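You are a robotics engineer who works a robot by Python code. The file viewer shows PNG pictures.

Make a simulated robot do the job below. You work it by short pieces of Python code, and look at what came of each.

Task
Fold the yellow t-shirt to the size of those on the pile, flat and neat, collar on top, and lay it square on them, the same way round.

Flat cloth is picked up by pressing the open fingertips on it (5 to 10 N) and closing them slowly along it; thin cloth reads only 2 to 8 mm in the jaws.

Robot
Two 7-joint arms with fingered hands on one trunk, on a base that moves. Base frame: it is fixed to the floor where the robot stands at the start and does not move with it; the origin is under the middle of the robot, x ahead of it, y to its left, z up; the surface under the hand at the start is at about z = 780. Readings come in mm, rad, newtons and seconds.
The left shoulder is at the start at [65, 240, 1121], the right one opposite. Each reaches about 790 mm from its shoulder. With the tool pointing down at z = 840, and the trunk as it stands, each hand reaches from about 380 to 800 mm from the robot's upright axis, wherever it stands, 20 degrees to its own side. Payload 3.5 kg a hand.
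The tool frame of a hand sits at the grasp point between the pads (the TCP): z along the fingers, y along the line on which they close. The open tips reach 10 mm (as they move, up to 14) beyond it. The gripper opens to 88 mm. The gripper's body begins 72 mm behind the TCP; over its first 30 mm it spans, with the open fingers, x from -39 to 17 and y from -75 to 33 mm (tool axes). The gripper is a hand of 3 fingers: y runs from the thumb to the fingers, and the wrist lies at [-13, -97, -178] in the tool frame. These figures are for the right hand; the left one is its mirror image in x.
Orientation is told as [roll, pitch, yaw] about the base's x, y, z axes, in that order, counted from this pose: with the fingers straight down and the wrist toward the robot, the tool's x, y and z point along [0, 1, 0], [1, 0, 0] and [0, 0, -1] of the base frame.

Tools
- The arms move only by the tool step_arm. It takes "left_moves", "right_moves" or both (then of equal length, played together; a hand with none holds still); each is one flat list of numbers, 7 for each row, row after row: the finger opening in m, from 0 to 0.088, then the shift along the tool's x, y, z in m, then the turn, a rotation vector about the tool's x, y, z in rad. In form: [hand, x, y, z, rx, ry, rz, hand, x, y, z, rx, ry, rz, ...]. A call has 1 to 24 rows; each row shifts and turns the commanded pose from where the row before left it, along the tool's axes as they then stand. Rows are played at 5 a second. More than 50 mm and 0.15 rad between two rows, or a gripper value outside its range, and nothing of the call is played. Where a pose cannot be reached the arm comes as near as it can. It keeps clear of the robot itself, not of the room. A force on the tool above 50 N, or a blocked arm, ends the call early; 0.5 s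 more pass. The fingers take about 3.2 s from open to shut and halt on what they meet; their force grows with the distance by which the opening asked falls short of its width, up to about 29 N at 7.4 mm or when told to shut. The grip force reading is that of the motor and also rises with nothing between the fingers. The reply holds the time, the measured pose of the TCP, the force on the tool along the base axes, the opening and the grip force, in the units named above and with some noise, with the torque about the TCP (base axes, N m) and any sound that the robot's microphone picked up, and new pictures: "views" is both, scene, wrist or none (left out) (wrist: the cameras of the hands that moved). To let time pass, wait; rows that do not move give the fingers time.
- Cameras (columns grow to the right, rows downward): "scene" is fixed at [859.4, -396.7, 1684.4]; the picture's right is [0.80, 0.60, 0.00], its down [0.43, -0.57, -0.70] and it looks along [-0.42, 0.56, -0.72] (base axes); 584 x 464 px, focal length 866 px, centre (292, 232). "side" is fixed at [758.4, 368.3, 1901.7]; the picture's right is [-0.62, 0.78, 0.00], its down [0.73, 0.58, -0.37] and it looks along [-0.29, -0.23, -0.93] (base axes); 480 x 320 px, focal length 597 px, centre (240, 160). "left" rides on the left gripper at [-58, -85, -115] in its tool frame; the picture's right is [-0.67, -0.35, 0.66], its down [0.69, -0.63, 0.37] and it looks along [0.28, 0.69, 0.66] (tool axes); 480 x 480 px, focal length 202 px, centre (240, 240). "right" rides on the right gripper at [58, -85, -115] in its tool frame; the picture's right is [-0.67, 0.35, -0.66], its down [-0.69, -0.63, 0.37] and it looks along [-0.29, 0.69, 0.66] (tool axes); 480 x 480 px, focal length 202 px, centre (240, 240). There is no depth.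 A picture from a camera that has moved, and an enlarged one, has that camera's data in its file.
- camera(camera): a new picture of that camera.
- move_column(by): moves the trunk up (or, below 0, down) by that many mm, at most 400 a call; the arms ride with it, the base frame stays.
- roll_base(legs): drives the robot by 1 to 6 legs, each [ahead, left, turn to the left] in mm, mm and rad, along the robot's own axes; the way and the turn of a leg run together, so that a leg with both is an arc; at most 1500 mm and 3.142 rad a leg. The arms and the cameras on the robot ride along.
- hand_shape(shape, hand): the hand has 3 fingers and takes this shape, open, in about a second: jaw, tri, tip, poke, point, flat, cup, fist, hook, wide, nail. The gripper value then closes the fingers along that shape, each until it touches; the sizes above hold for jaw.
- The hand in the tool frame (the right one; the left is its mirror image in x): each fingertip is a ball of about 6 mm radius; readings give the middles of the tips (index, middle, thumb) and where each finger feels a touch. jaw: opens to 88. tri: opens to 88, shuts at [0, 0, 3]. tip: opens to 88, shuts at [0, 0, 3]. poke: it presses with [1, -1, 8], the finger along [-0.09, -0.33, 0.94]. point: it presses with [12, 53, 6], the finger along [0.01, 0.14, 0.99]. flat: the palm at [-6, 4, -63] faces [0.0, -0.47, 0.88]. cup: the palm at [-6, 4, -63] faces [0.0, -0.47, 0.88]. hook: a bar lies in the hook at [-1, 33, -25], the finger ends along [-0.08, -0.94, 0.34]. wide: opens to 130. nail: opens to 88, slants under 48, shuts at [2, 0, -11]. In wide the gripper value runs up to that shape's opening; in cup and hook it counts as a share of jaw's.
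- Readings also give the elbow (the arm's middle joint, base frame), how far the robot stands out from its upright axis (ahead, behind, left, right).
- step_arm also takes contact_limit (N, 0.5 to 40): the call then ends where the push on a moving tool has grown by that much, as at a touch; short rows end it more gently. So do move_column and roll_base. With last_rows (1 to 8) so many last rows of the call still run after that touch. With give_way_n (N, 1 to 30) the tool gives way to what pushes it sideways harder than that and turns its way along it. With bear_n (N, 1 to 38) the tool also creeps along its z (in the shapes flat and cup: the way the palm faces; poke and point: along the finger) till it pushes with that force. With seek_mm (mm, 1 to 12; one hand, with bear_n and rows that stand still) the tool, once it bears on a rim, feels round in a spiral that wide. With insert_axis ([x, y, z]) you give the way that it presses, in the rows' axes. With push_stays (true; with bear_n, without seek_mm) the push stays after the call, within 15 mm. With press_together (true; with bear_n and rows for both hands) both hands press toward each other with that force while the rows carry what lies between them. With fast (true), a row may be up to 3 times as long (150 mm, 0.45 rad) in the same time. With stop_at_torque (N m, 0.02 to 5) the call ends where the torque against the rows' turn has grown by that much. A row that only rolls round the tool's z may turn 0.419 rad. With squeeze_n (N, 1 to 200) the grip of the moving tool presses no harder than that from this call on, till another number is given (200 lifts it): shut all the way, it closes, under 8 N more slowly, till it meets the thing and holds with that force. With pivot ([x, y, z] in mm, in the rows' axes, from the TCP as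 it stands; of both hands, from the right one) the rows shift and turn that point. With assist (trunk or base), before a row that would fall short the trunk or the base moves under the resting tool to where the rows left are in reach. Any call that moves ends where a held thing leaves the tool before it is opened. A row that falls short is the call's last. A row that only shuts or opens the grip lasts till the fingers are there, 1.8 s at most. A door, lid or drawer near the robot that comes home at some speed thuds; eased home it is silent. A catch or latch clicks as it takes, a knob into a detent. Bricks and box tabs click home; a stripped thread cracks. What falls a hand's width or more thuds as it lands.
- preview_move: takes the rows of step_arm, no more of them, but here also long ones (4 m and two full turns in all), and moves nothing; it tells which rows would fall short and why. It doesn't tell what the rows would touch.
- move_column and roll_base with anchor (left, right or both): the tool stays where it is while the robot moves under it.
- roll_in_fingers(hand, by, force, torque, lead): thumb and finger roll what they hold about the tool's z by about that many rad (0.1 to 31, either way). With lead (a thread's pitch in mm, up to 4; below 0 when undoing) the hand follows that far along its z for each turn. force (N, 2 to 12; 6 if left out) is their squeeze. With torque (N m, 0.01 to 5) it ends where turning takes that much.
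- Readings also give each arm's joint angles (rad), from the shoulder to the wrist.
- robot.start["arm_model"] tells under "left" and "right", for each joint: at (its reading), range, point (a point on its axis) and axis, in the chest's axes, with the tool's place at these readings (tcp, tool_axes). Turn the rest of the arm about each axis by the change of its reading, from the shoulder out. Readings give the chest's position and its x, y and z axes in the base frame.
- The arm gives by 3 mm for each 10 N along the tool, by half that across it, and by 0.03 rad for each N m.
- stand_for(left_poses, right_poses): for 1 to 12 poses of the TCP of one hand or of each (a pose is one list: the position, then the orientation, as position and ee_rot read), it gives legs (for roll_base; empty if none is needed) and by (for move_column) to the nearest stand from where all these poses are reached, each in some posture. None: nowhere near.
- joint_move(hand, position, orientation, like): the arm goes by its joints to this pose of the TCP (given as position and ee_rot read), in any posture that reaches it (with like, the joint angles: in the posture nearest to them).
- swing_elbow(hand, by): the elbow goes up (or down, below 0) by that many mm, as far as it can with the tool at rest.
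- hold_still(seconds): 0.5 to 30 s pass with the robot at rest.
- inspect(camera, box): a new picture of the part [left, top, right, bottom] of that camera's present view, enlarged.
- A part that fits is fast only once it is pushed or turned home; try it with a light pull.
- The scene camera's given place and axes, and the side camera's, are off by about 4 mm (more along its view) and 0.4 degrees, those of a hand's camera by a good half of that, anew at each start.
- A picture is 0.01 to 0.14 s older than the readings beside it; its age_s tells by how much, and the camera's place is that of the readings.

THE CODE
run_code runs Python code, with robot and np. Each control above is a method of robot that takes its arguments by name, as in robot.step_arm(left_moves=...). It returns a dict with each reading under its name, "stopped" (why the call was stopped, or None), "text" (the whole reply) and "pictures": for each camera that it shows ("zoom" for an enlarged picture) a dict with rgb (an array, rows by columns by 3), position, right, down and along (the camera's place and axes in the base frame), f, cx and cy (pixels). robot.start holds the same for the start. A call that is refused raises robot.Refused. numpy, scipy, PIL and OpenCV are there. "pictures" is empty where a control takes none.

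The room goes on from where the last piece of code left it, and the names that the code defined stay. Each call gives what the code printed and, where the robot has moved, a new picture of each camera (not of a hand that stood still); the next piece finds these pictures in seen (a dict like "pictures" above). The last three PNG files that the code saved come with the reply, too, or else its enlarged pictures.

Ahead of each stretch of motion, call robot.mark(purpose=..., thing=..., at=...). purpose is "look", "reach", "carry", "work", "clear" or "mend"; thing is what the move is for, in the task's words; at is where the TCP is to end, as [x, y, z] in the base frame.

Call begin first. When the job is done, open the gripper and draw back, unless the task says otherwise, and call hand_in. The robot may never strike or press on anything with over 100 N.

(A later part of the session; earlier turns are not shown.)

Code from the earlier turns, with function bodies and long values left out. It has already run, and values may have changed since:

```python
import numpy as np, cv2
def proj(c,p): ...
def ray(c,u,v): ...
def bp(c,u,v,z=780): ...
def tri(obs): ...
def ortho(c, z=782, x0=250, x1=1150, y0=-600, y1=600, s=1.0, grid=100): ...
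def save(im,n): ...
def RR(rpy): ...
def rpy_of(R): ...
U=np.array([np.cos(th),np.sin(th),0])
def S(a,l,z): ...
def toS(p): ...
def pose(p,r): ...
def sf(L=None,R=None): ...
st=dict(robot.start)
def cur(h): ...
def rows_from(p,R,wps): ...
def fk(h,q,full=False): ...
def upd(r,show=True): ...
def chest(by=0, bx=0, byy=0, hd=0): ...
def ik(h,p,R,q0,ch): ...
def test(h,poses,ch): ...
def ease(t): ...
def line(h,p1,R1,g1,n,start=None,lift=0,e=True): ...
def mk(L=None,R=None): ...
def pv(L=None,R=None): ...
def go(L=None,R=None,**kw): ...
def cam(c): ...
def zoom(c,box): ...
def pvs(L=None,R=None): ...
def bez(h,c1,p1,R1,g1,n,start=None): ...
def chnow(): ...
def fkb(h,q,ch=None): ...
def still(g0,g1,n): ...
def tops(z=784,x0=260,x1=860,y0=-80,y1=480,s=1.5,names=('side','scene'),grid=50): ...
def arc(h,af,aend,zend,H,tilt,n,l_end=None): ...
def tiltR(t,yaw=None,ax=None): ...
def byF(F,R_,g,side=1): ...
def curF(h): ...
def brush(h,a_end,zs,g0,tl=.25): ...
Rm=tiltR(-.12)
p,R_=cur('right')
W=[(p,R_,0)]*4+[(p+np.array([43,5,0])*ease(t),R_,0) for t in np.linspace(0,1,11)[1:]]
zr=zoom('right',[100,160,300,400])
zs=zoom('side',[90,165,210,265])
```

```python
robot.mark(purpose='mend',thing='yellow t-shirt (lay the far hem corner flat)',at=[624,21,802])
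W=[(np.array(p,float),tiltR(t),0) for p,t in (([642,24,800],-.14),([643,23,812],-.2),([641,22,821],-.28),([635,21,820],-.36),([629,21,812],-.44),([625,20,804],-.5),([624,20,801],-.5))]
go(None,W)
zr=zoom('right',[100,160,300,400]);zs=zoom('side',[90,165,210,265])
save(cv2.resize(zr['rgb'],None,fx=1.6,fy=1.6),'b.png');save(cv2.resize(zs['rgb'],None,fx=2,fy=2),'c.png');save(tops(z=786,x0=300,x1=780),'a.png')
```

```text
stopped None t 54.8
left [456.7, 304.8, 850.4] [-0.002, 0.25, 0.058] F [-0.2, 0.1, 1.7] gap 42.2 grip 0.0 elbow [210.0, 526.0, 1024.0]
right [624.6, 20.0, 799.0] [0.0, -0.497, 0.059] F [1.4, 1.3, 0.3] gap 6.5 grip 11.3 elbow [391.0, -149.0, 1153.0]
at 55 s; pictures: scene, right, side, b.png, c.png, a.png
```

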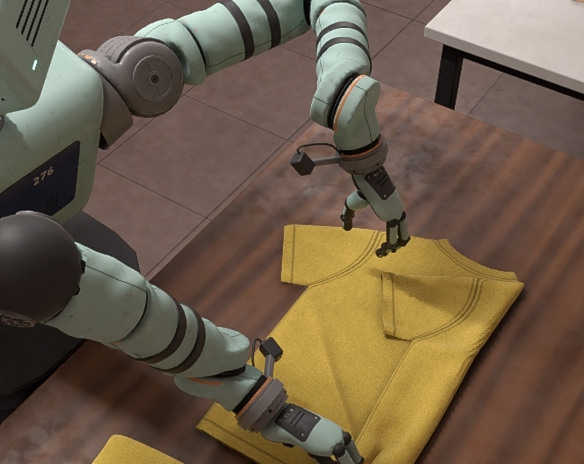

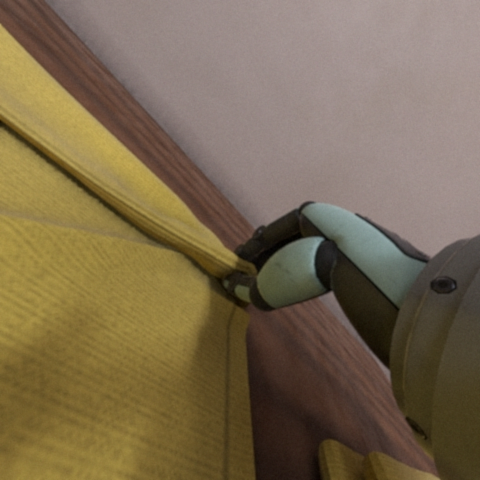

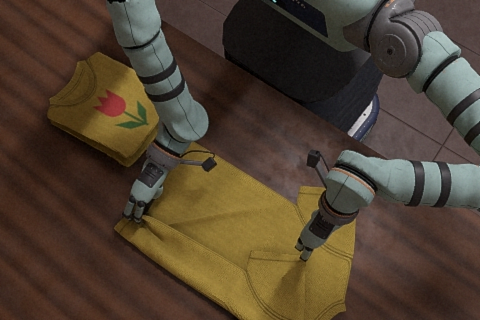

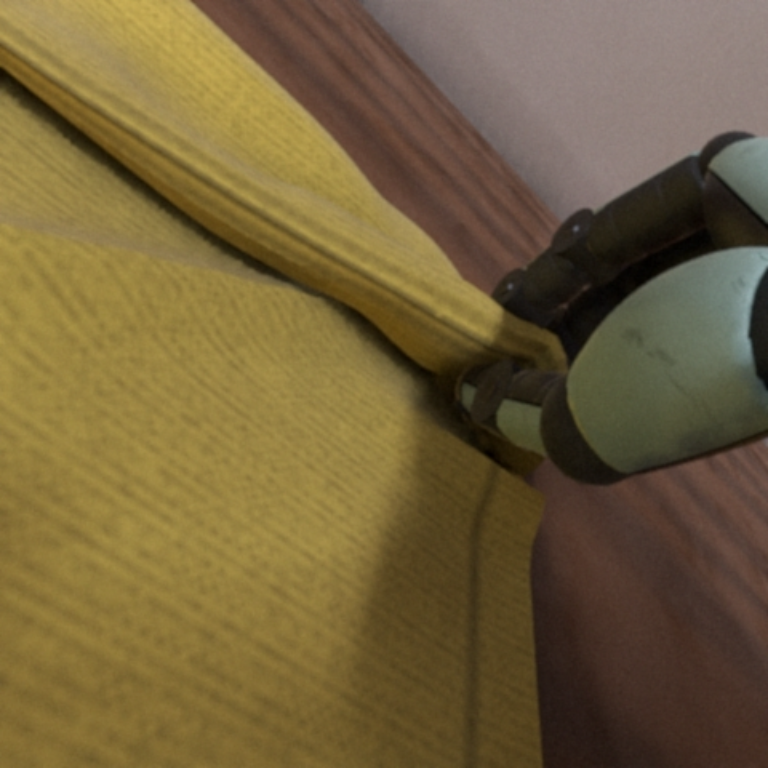

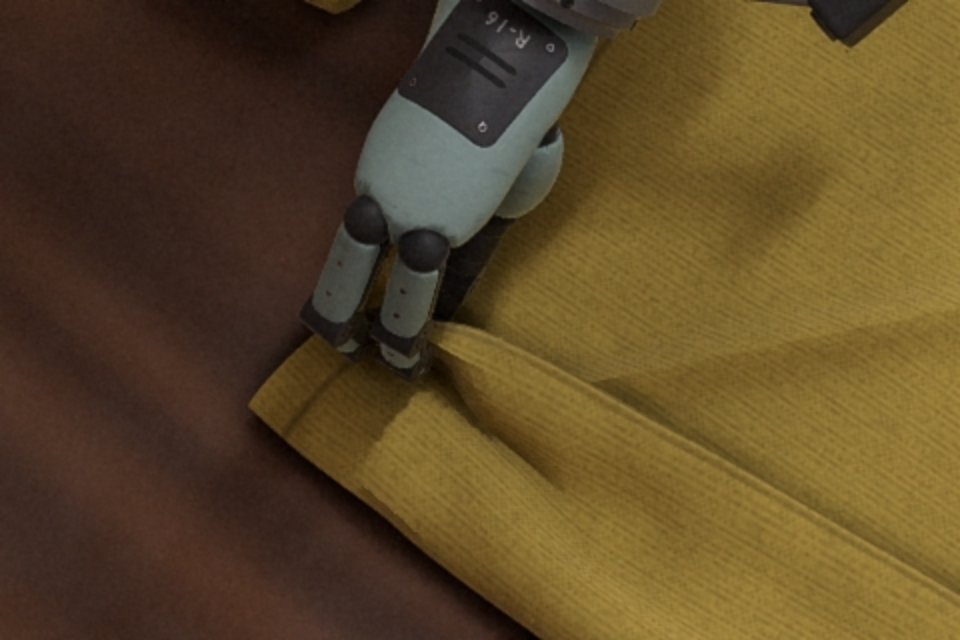

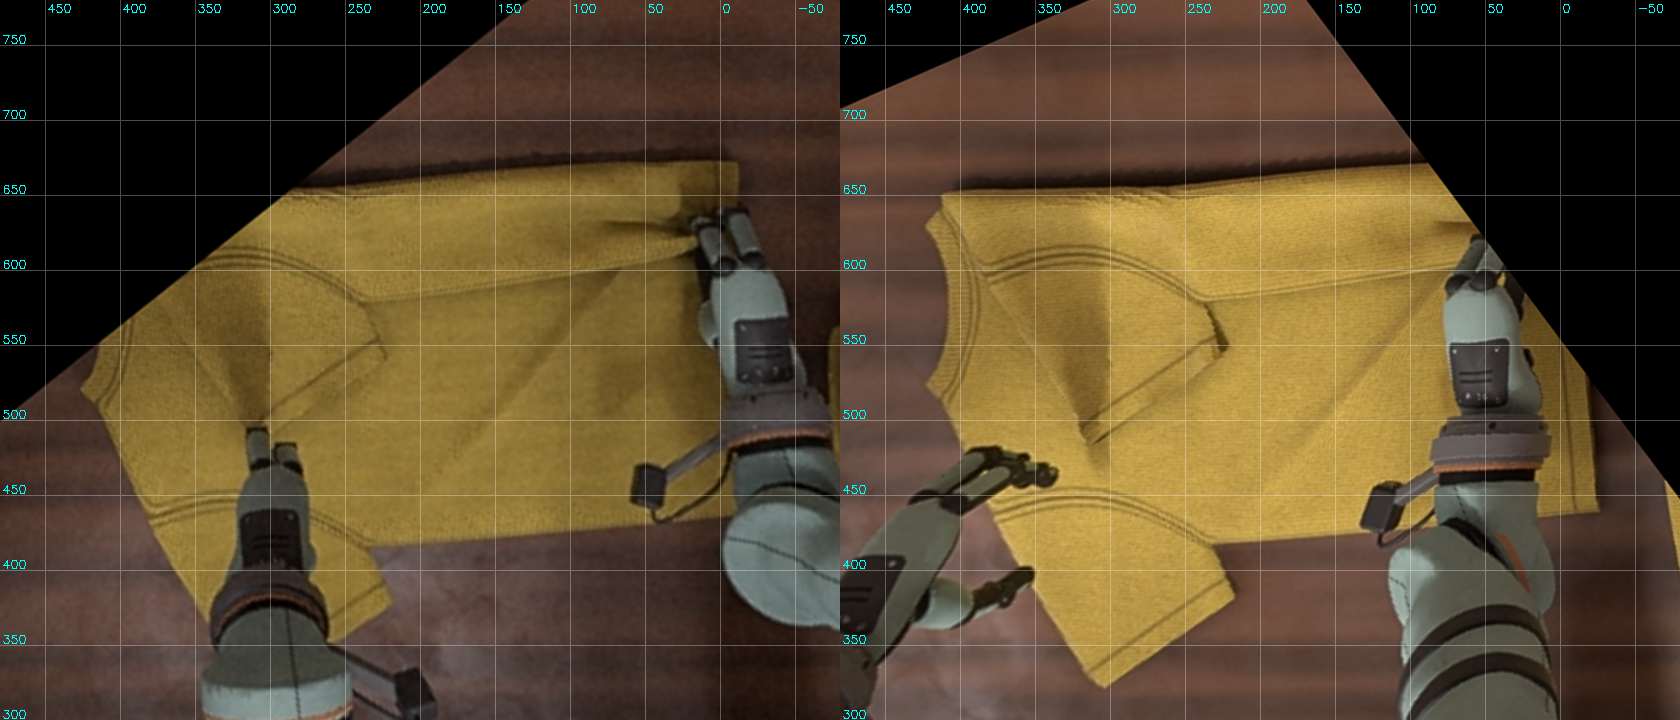

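```python
robot.mark(purpose='clear',thing='yellow t-shirt (far hem corner)',at=[560,15,850])
F=curF('right');print(F)
W=[byF(F+[1,0,2],tiltR(-.45),10),byF(F+[1,0,5],tiltR(-.38),15),byF(F+[1,0,8],tiltR(-.3),20),byF(F+[0,0,12],tiltR(-.22),25),byF(F+[-2,0,19],tiltR(-.14),29),byF(F+[-8,0,30],tiltR(-.07),30),byF(F+[-22,-1,42],tiltR(0),30),byF(F+[-45,-3,48],tiltR(0),30),byF(F+[-70,-6,48],tiltR(0),30),byF(F+[-85,-8,47],tiltR(0),30)]
go(None,W)
zr=zoom('right',[40,40,280,280]);zs=zoom('side',[90,165,250,285])
save(cv2.resize(zr['rgb'],None,fx=1.6,fy=1.6),'b.png');save(cv2.resize(zs['rgb'],None,fx=2,fy=2),'c.png');save(tops(z=786,x0=300,x1=780),'a.png')
```

```text
[630.90452168  18.81969729 800.21445127]
stopped None t 57.2
left [456.7, 305.0, 850.3] [-0.003, 0.251, 0.058] F [0.3, -0.4, 2.3] gap 42.2 grip 0.0 elbow [210.0, 526.0, 1024.0]
right [524.6, 9.5, 850.6] [-0.003, -0.004, 0.056] F [-0.7, 2.1, 0.0] gap 28.6 grip 0.0 elbow [359.0, -213.0, 1224.0]
at 57 s; pictures: scene, right, side, b.png, c.png, a.png
```

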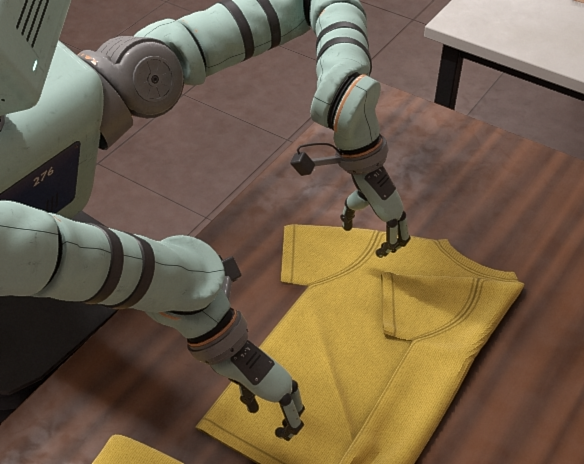

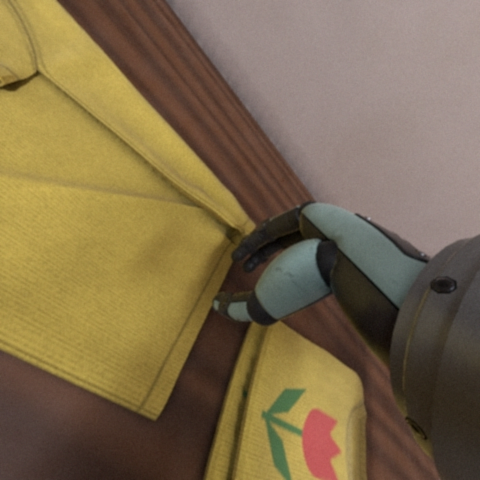

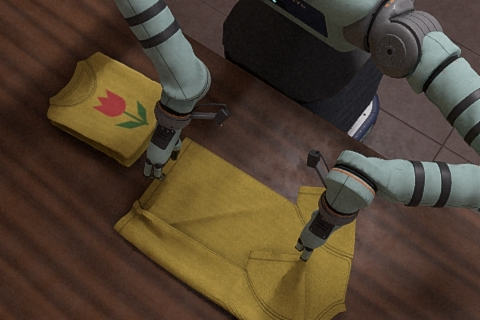

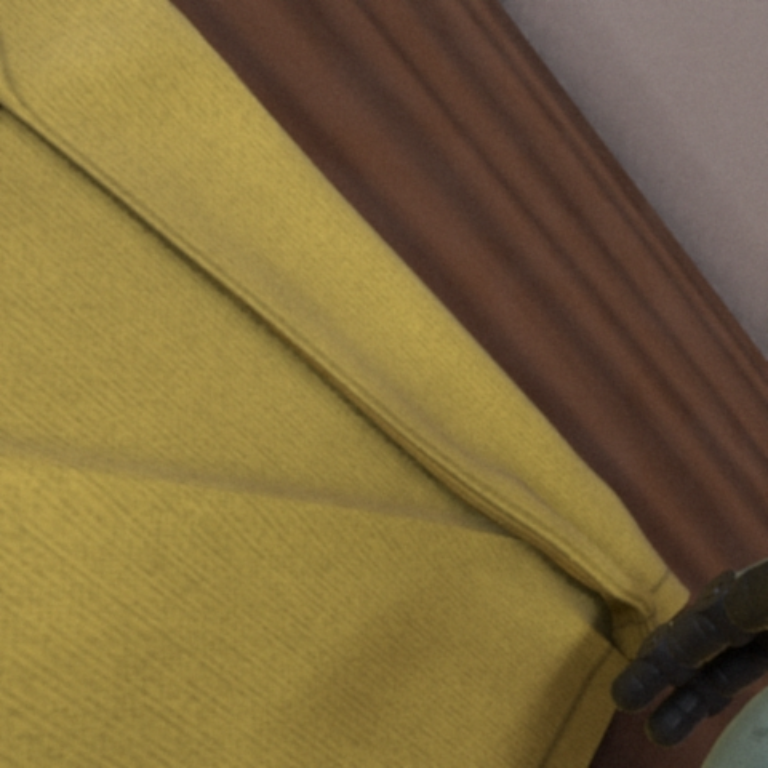

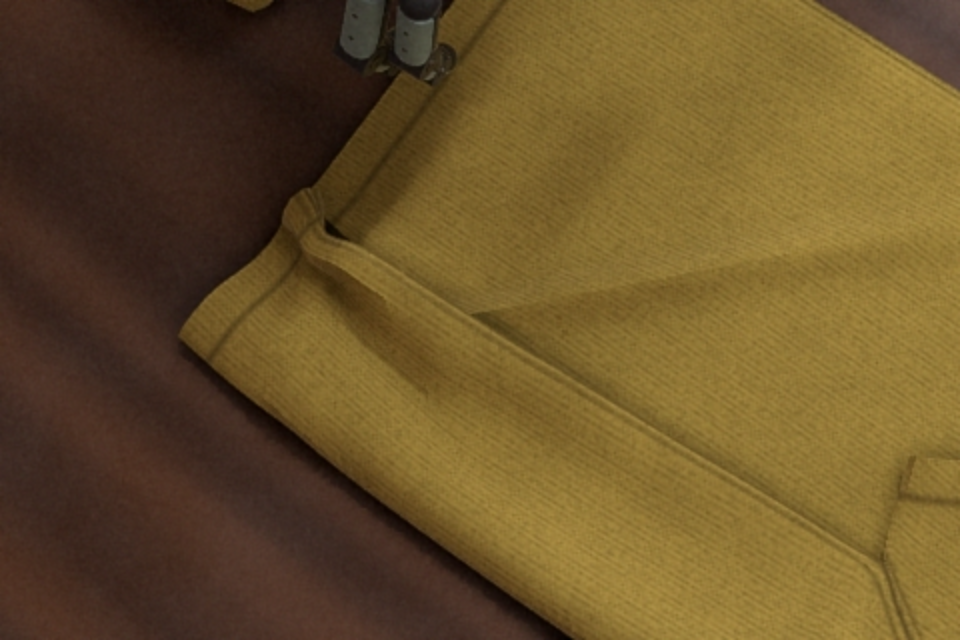

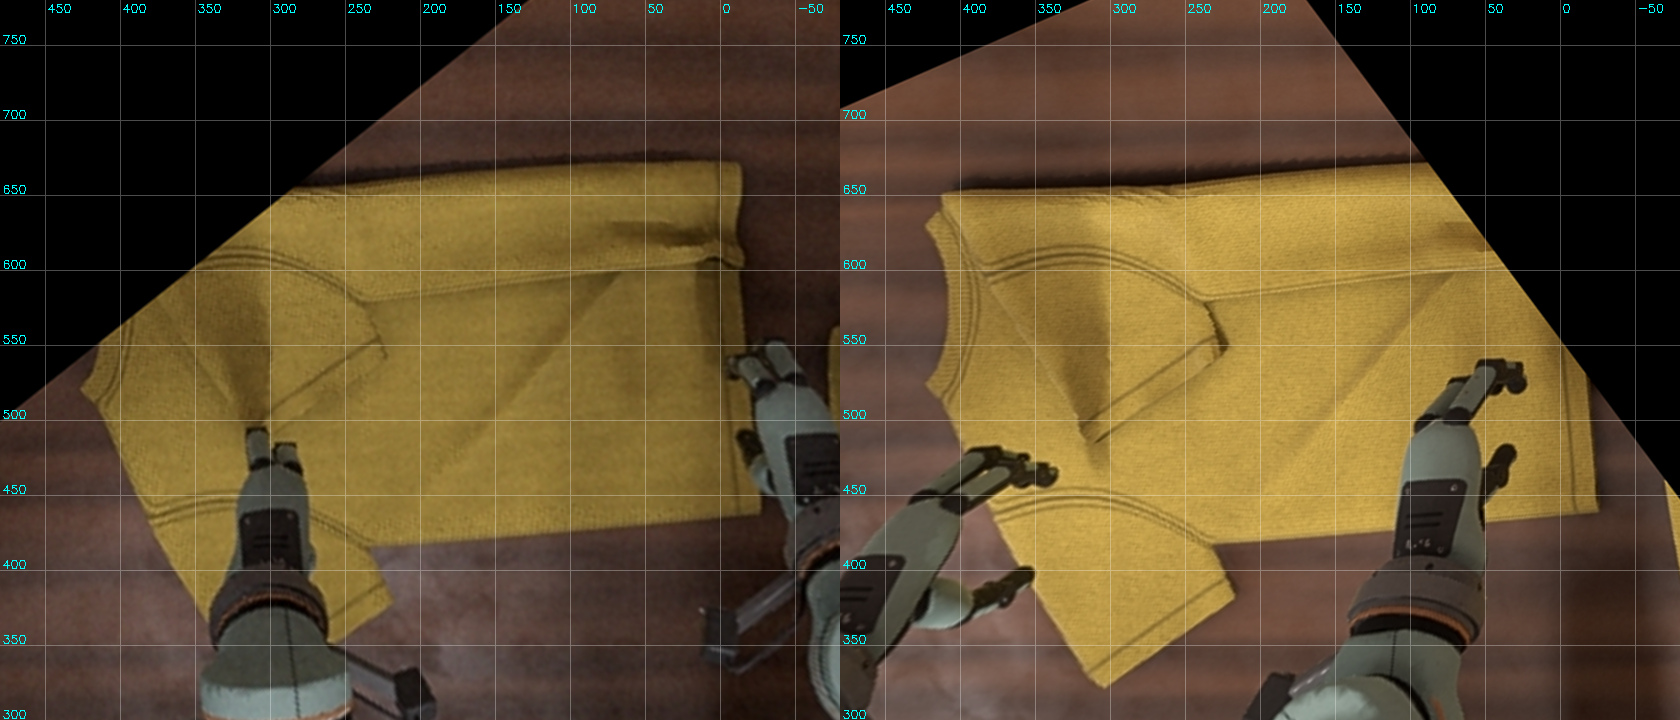

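```python
robot.mark(purpose='mend',thing='yellow t-shirt (ease the far fold outward at the shoulder)',at=[574,352,790])
Rm=tiltR(-.045)
W=bez('left',[552,348,848],[560,351,796],Rm,58,9)
if pvs(W):
    go(W)
    p,R_=cur('left')
    W=[(p,R_,58)]*6+[(p+U*14*t,R_,58+28*t) for t in np.linspace(0,1,9)[1:]]+[(p+U*14,R_,86)]
    r=go(W,bear_n=6);print(st['left_fingertips'])
    save(tops(z=786,x0=300,x1=780),'a.png')
    save(cv2.resize(zoom('scene',[340,200,584,400])['rgb'],None,fx=1.8,fy=1.8),'b.png')
```

```text
every row is in reach
stopped None t 59.4
left [560.2, 350.6, 796.0] [-0.002, -0.047, 0.054] F [-0.5, 1.0, 2.1] gap 57.5 grip 0.1 elbow [215.0, 518.0, 938.0]
right [525.0, 9.6, 850.2] [-0.003, -0.002, 0.056] F [-0.7, 1.7, -0.5] gap 28.6 grip 0.1 elbow [359.0, -212.9, 1223.0]
stopped None t 62.9
left [573.7, 351.0, 789.7] [-0.002, -0.047, 0.056] F [-2.0, 0.3, 6.2] gap 81.9 grip 0.0 elbow [225.0, 512.0, 929.0]
right [524.6, 9.5, 850.4] [-0.003, -0.002, 0.056] F [-0.7, 1.8, -0.6] gap 28.6 grip 0.0 elbow [359.0, -212.9, 1223.0]
[[-5.1, 50.1, 1.7], [9.7, 50.3, 3.1], [-0.5, -51.1, -0.6]]
at 64 s; pictures: scene, left, side, a.png, b.png
```

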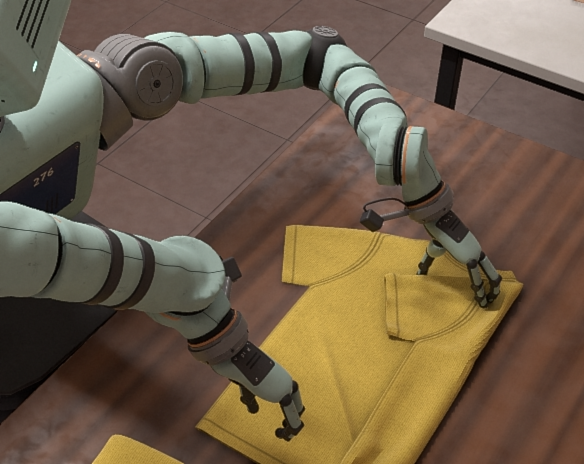

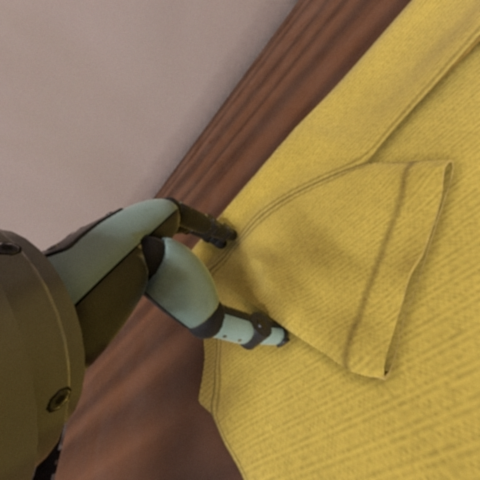

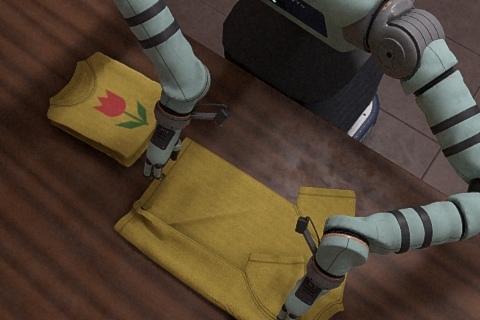

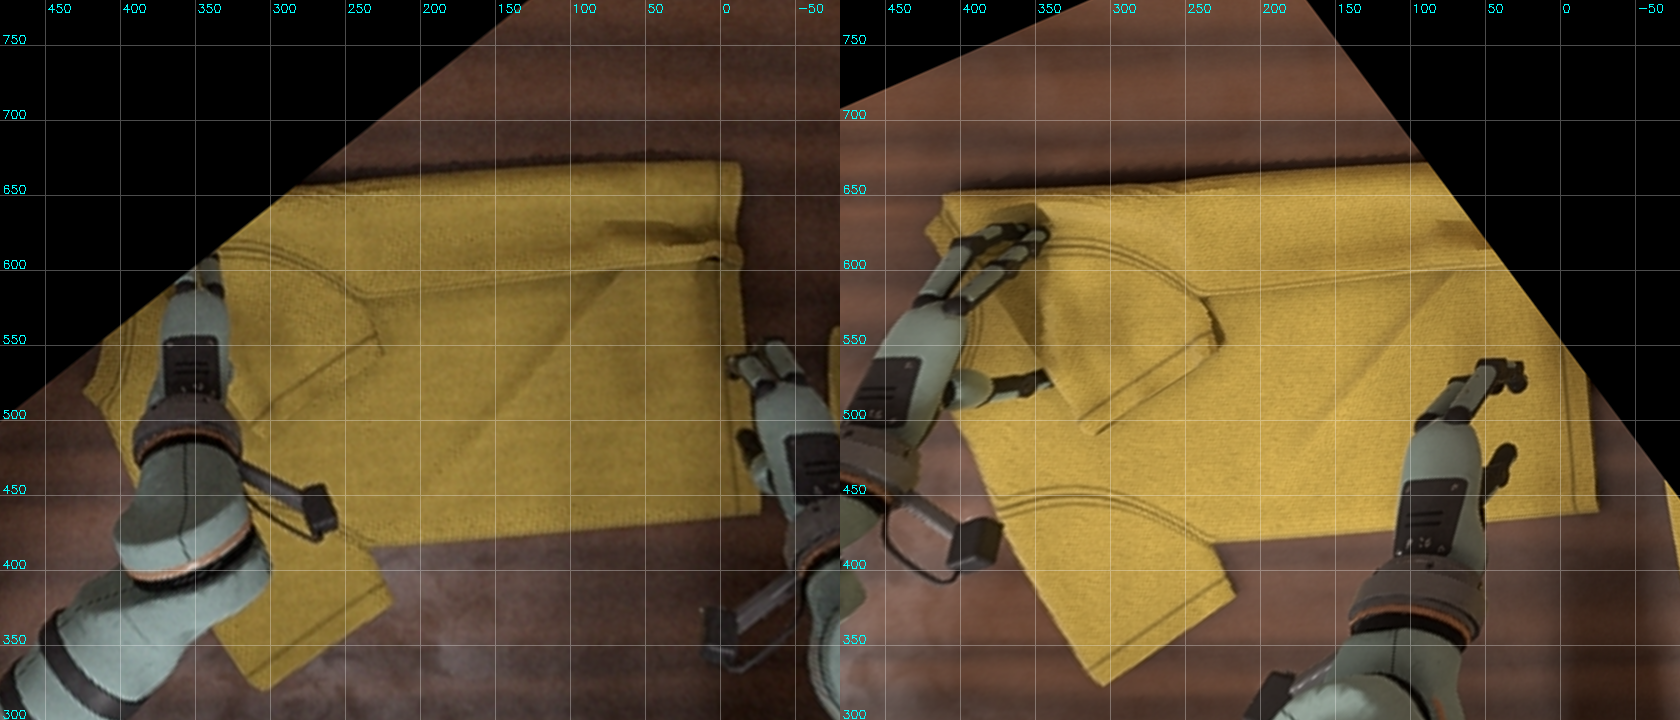

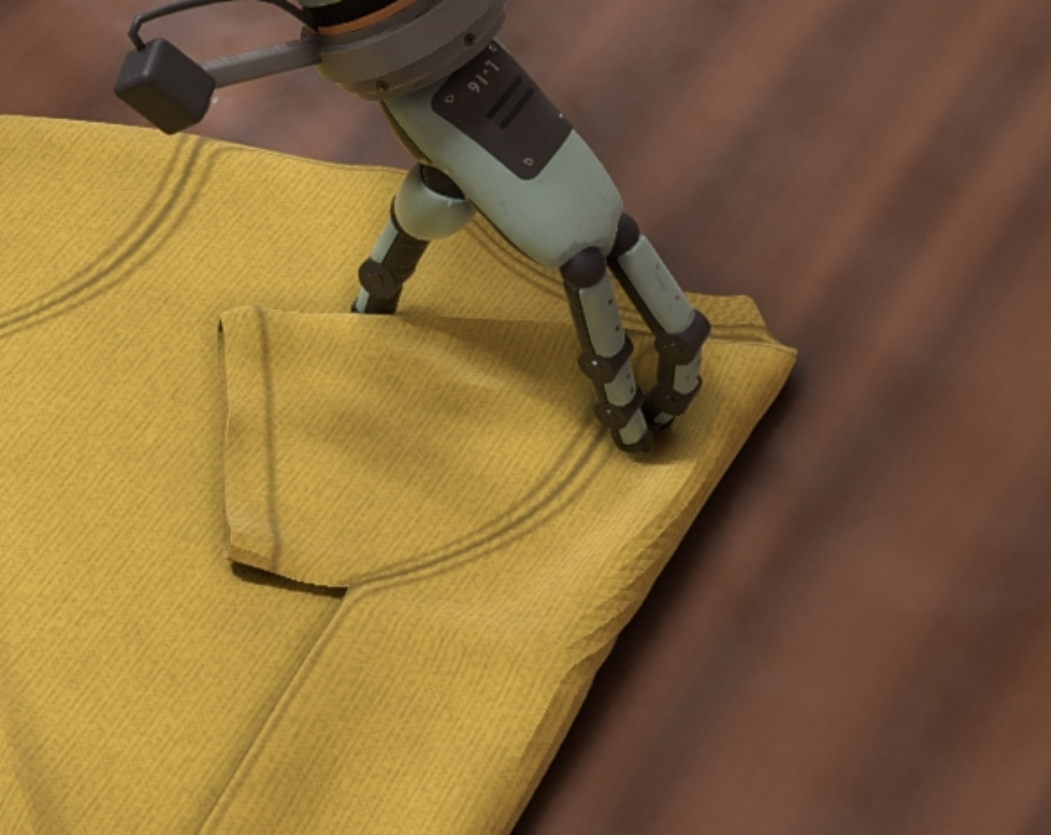

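```python
th=np.radians(3.4);U=np.array([np.cos(th),np.sin(th),0]);V=np.array([-np.sin(th),np.cos(th),0]);O=np.array([603,-18,0]);Rd=RR([0,0,th])
for n,p in dict(tip=(321,305),low=(380,219),pit=(417,235),hem=(439,-26),coln=(523,424),colf=(628,423),farsh=(651,410),farmid=(656,240),farhem=(672,-12)).items(): print(n,np.round(toS(p)))
def path_ik(h,wps,ch,q=None):
    q=np.array(st[h+'_joint angles']) if q is None else q;o=[]
    for p,R_,g in wps:
        q,e,a=ik(h,np.asarray(p,float),R_,q,ch);o.append((int(e),np.round(q,2)))
    return o
def seq(ps,n=4):
    o=[]
    for (p0,R0_),(p1,R1) in zip(ps[:-1],ps[1:]): o+=line(None,p1,R1,0,n,start=(np.asarray(p0,float),R0_,0),e=False)
    return o
for by in (80,120,160):
    ch=chest(by)
    o=path_ik('left',seq([(cur('left')[0]+[0,0,by],Rd),(np.array([360,297,850]),Rd),(np.array([360,297,790]),Rd),(S(-110,325,880),tiltR(.3)),(S(-17,325,810),tiltR(.5)),(S(60,325,815),tiltR(-.2))]),ch)
    print(by,[x[0] for x in o]);print([o[i][1] for i in (7,11,15)])
    o=path_ik('right',seq([(cur('right')[0],Rd),(S(-150,25,820),Rd),(S(-110,25,840),tiltR(.3)),(S(-70,25,805),tiltR(.6))]),ch)
    print('  R',[x[0] for x in o],o[3][1],o[-1][1])
```

```text
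tip [-262.  339.]
low [-209.  250.]
pit [-171.  264.]
hem [-164.    2.]
coln [-54. 446.]
colf [ 51. 439.]
farsh [ 73. 424.]
farmid [ 68. 254.]
farhem [69.  2.]
80 [0, 0, 0, 20, 16, 10, 4, 0, 0, 0, 0, 0, 0, 0, 0, 0, 0, 0, 0, 0]
[array([-0.09,  0.75, -0.03,  2.48,  0.91, -1.71,  1.15]), array([ 0.65,  1.  , -0.21,  2.02,  1.73, -2.2 ,  1.5 ]), array([ 0.91,  0.73, -0.33,  1.34,  1.54, -2.11,  1.12])]
  R [0, 0, 0, 0, 0, 0, 0, 0, 0, 0, 0, 0] [ 2.22  0.37 -2.22  2.01 -2.55  1.07 -1.02] [ 1.9   0.37 -1.99  1.14 -1.45  1.17 -2.52]
120 [0, 0, 0, 0, 0, 0, 0, 0, 0, 0, 0, 0, 0, 0, 0, 0, 0, 0, 0, 0]
[array([ 0.03,  1.14, -0.46,  2.33,  0.68, -1.34,  1.46]), array([ 0.69,  1.13, -0.54,  1.92,  1.55, -1.76,  1.35]), array([ 0.95,  0.77, -0.64,  1.14,  1.52, -1.74,  0.96])]
  R [0, 0, 0, 0, 0, 0, 0, 0, 0, 0, 0, 0] [ 2.03  0.29 -2.25  1.87 -2.62  1.04 -1.01] [ 1.71  0.24 -1.98  0.89 -1.46  1.17 -2.64]
160 [0, 0, 0, 0, 0, 0, 0, 0, 0, 0, 0, 0, 0, 0, 0, 0, 0, 0, 0, 0]
[array([ 0.02,  1.02, -0.56,  2.15,  0.57, -1.23,  1.37]), array([ 0.61,  1.  , -0.59,  1.78,  1.4 , -1.67,  1.24]), array([ 0.93,  0.63, -0.67,  0.86,  1.4 , -1.56,  0.76])]
  R [0, 0, 0, 0, 0, 0, 0, 0, 0, 0, 0, 0] [ 1.84  0.22 -2.28  1.7  -2.66  0.99 -1.01] [ 1.47  0.01 -1.95  0.41 -1.46  1.26 -2.91]
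at 64 s; pictures: none, as the robot has not moved
```

```python
robot.mark(purpose='reach',thing='yellow t-shirt (near sleeve tip)',at=[359,297,830])
upd(robot.move_column(by=120));print(st['chest position'])
L=bez('left',[400,310,905],[359,297,828],Rd,30,10);R=line('right',S(-175,25,885),Rd,36,10)
if pvs(L,R):
    go(L,R);print(st['left_joint angles'],st['right_joint angles'])
    save(tops(z=785,x0=300,x1=780),'a.png')
    save(ortho(cam('left'),z=784,x0=280,x1=480,y0=190,y1=420,s=3,grid=20),'b.png')
```

```text
stopped None t 66.2
left [574.4, 351.5, 907.3] [0.0, -0.047, 0.054] F [0.3, 0.4, 1.8] gap 85.3 grip 0.1 elbow [211.0, 491.0, 1063.0]
right [526.5, 9.8, 968.5] [0.002, 0.0, 0.056] F [-0.3, 1.1, 0.2] gap 28.6 grip 0.0 elbow [336.0, -224.0, 1319.0]
[17.0, 1.7, 1147.1]
every row is in reach
stopped None t 68.7
left [358.8, 296.5, 829.0] [0.002, -0.003, 0.058] F [-0.3, 0.7, 3.0] gap 47.9 grip 0.1 elbow [92.0, 530.0, 1063.0]
right [425.2, -3.4, 886.7] [0.002, -0.004, 0.058] F [0.2, 1.3, -0.2] gap 34.3 grip 0.2 elbow [349.0, -203.0, 1289.0]
[0.143, 1.354, -0.518, 2.461, 0.796, -1.388, 1.651] [2.173, 0.447, -2.124, 2.094, -2.55, 1.169, -1.112]
at 70 s; pictures: scene, right, left, side, a.png, b.png
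```

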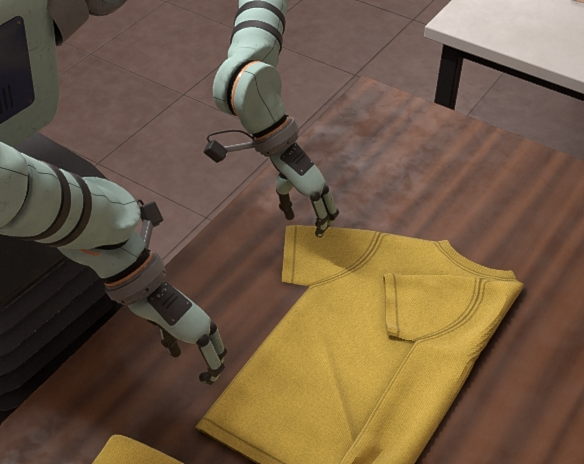

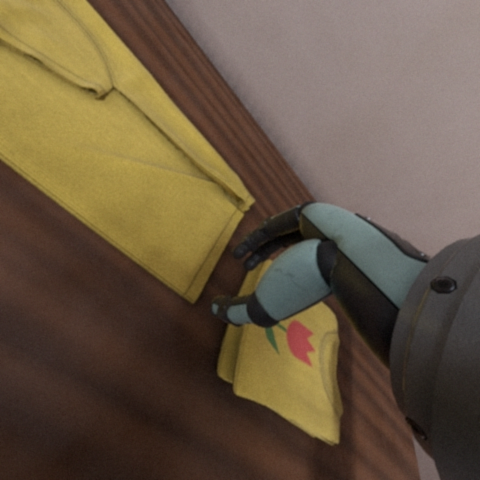

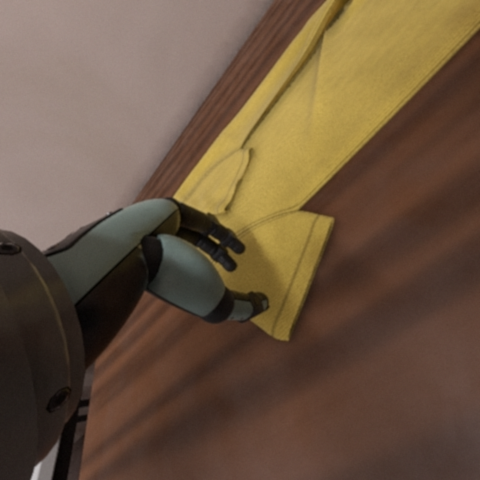

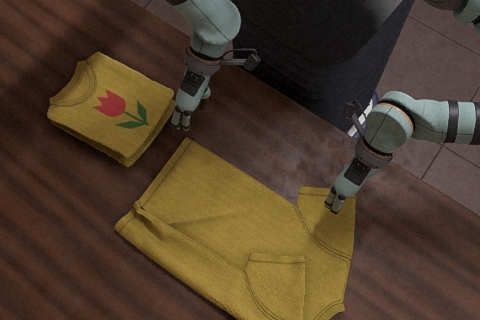

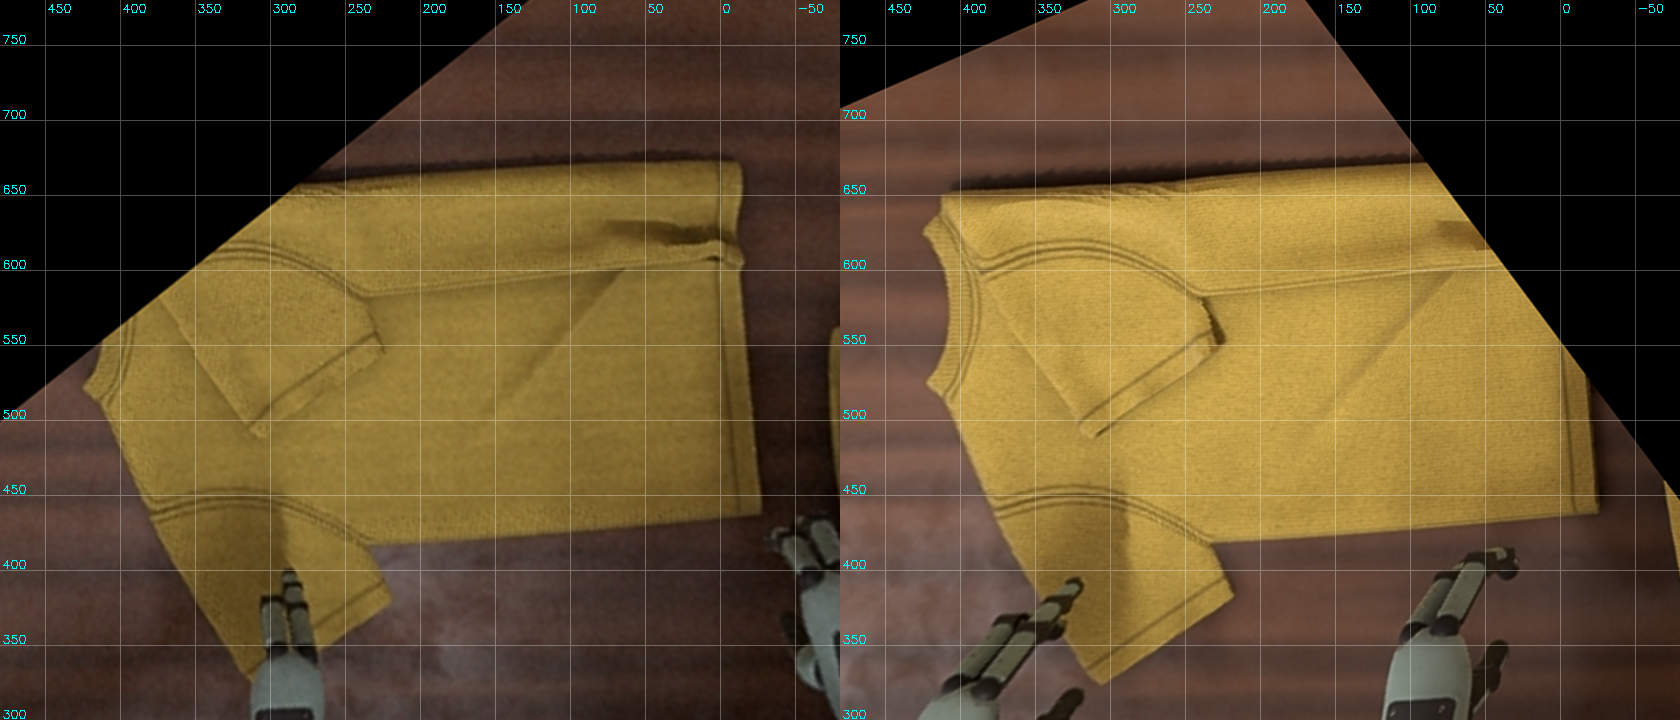

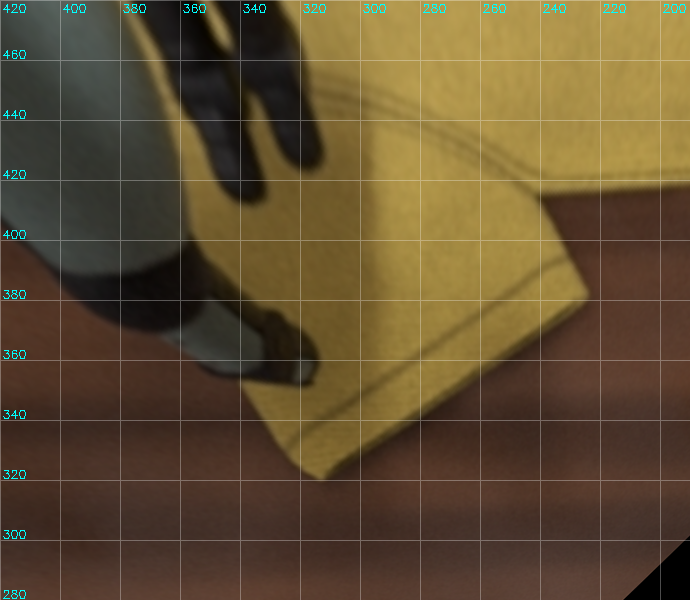

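```python
robot.mark(purpose='work',thing='yellow t-shirt (pinch near sleeve tip)',at=[374,301,790])
go(line('left',[359,300,793],Rd,32,5,start=(*cur('left'),32)));print(st['left_fingertips'])
p,R_=cur('left')
W=[(p,R_,32)]*6+[(p+U*14*t,R_,32*(1-t)) for t in np.linspace(0,1,11)[1:]]+[(p+U*14,R_,0)]*2
go(W,bear_n=7,squeeze_n=12);print(st['left_fingertips'])
save(np.hstack([zoom('left',[170,200,330,360])['rgb'][:464],zoom('scene',[260,180,380,300])['rgb']]),'a.png');save(tops(z=785,x0=300,x1=780),'b.png')
```

```text
stopped None t 71.1
left [359.1, 300.2, 793.3] [-0.002, -0.002, 0.058] F [-0.3, 1.7, 3.0] gap 30.9 grip 0.1 elbow [83.0, 523.0, 1039.9]
right [425.4, -3.3, 886.9] [0.002, -0.002, 0.058] F [0.2, 1.2, -0.2] gap 34.3 grip 0.1 elbow [349.0, -203.0, 1289.0]
[[-5.2, 21.5, 4.1], [9.0, 21.9, 3.1], [0.0, -21.2, 3.2]]
stopped None t 75.2
left [372.4, 300.5, 789.6] [-0.007, 0.004, 0.058] F [-1.3, -0.3, 6.8] gap 7.1 grip 12.4 elbow [92.0, 520.0, 1034.0]
right [425.1, -3.5, 886.9] [0.002, -0.004, 0.058] F [0.1, 1.1, -0.5] gap 34.3 grip 0.2 elbow [349.0, -203.0, 1289.0]
[[-3.5, 7.3, 2.6], [9.1, 4.7, 1.3], [-1.0, -5.1, 1.1]]
at 75 s; pictures: scene, left, side, a.png, b.png
```

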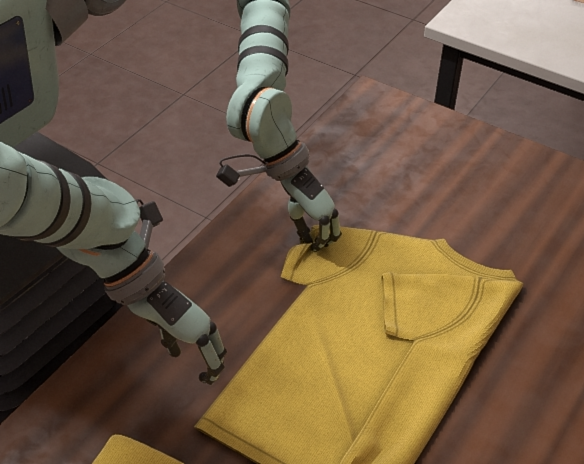

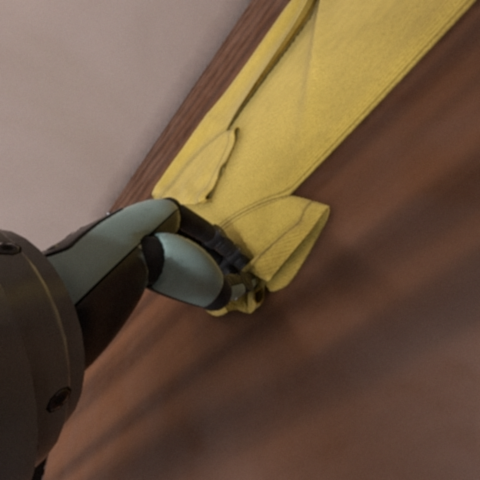

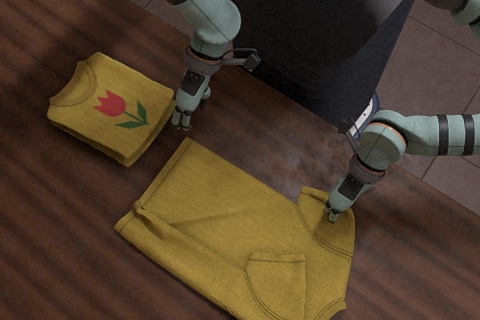

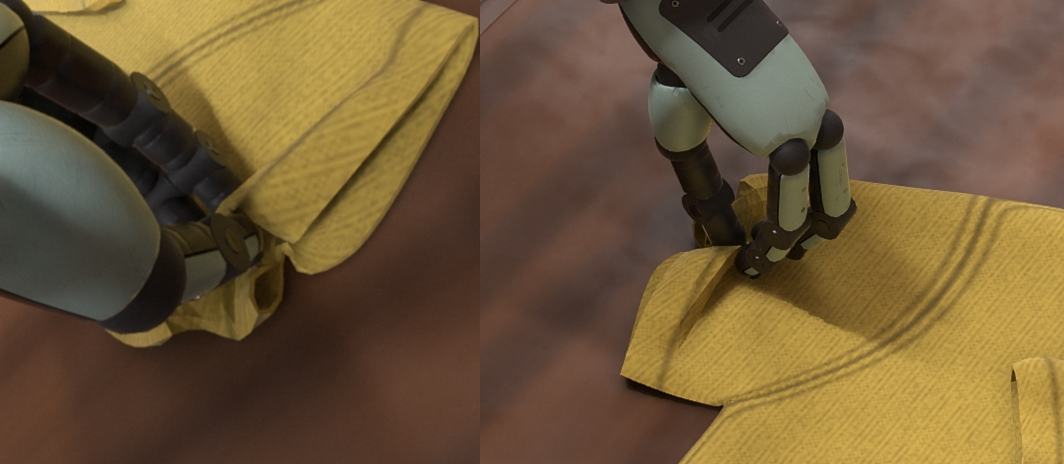

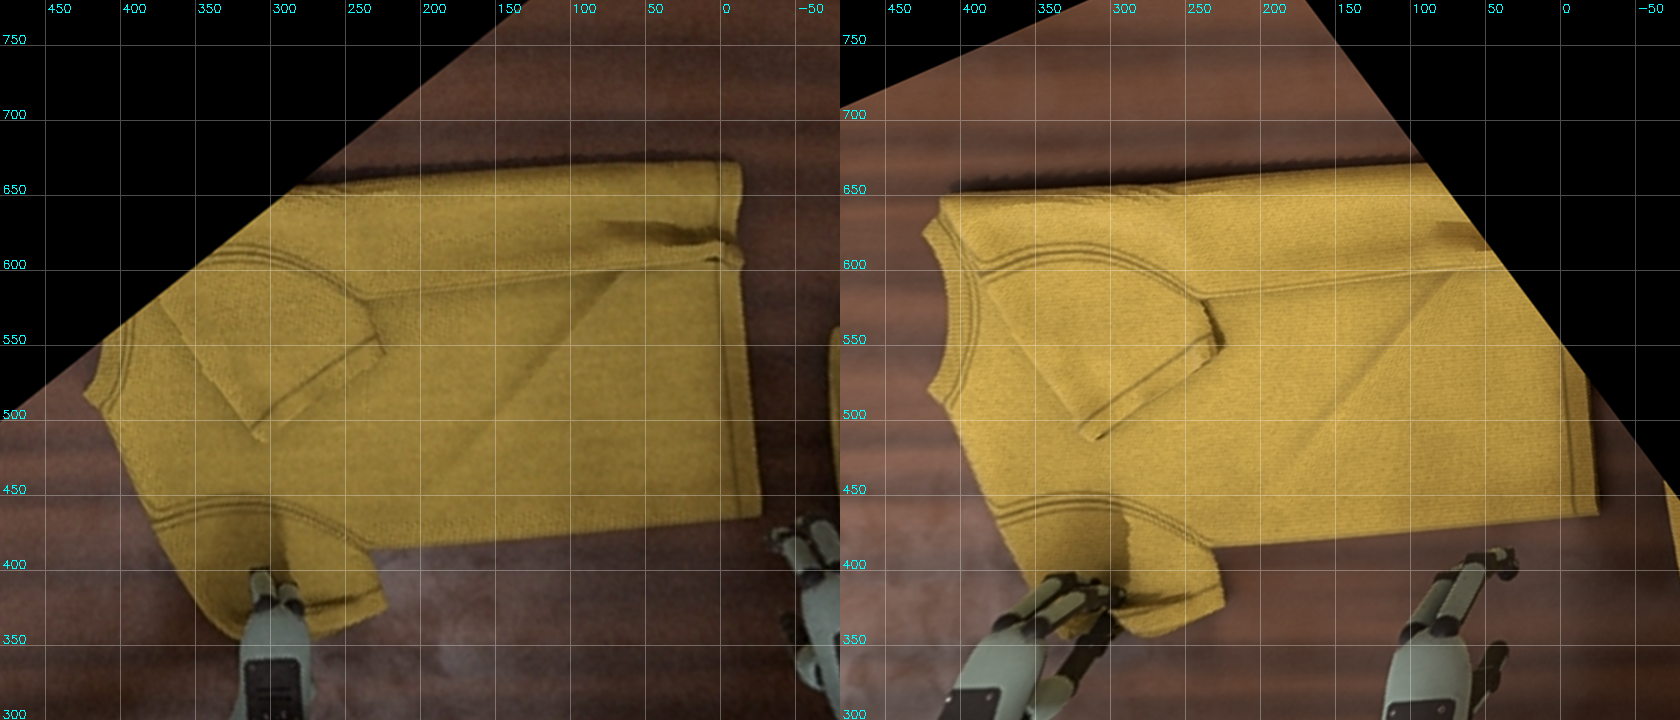

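```python
print(toS(cur('left')[0]))
FL=arc('left',-114,-18,812,76,.5,22)
if pvs(FL):
    robot.mark(purpose='work',thing='yellow t-shirt (fold the near side in)',at=list(FL[-1][0]))
    go(FL[:15])
    save(tops(z=785,x0=300,x1=780),'a.png')
    save(cv2.resize(zoom('scene',[180,220,480,464])['rgb'],None,fx=1.8,fy=1.8),'b.png')
    save(cv2.resize(zoom('side',[130,110,370,290])['rgb'],None,fx=2.2,fy=2.2),'c.png')
```

```text
[-211.30502434  331.61543494]
every row is in reach
stopped None t 78.6
left [521.9, 309.8, 868.8] [0.005, 0.436, 0.063] F [0.0, 1.2, 2.4] gap 2.7 grip 12.3 elbow [255.0, 461.0, 1063.0]
right [425.6, -3.3, 886.8] [0.002, -0.002, 0.058] F [0.2, 1.1, -0.2] gap 34.3 grip 0.0 elbow [349.0, -203.0, 1290.0]
at 79 s; pictures: scene, left, side, a.png, b.png, c.png
```

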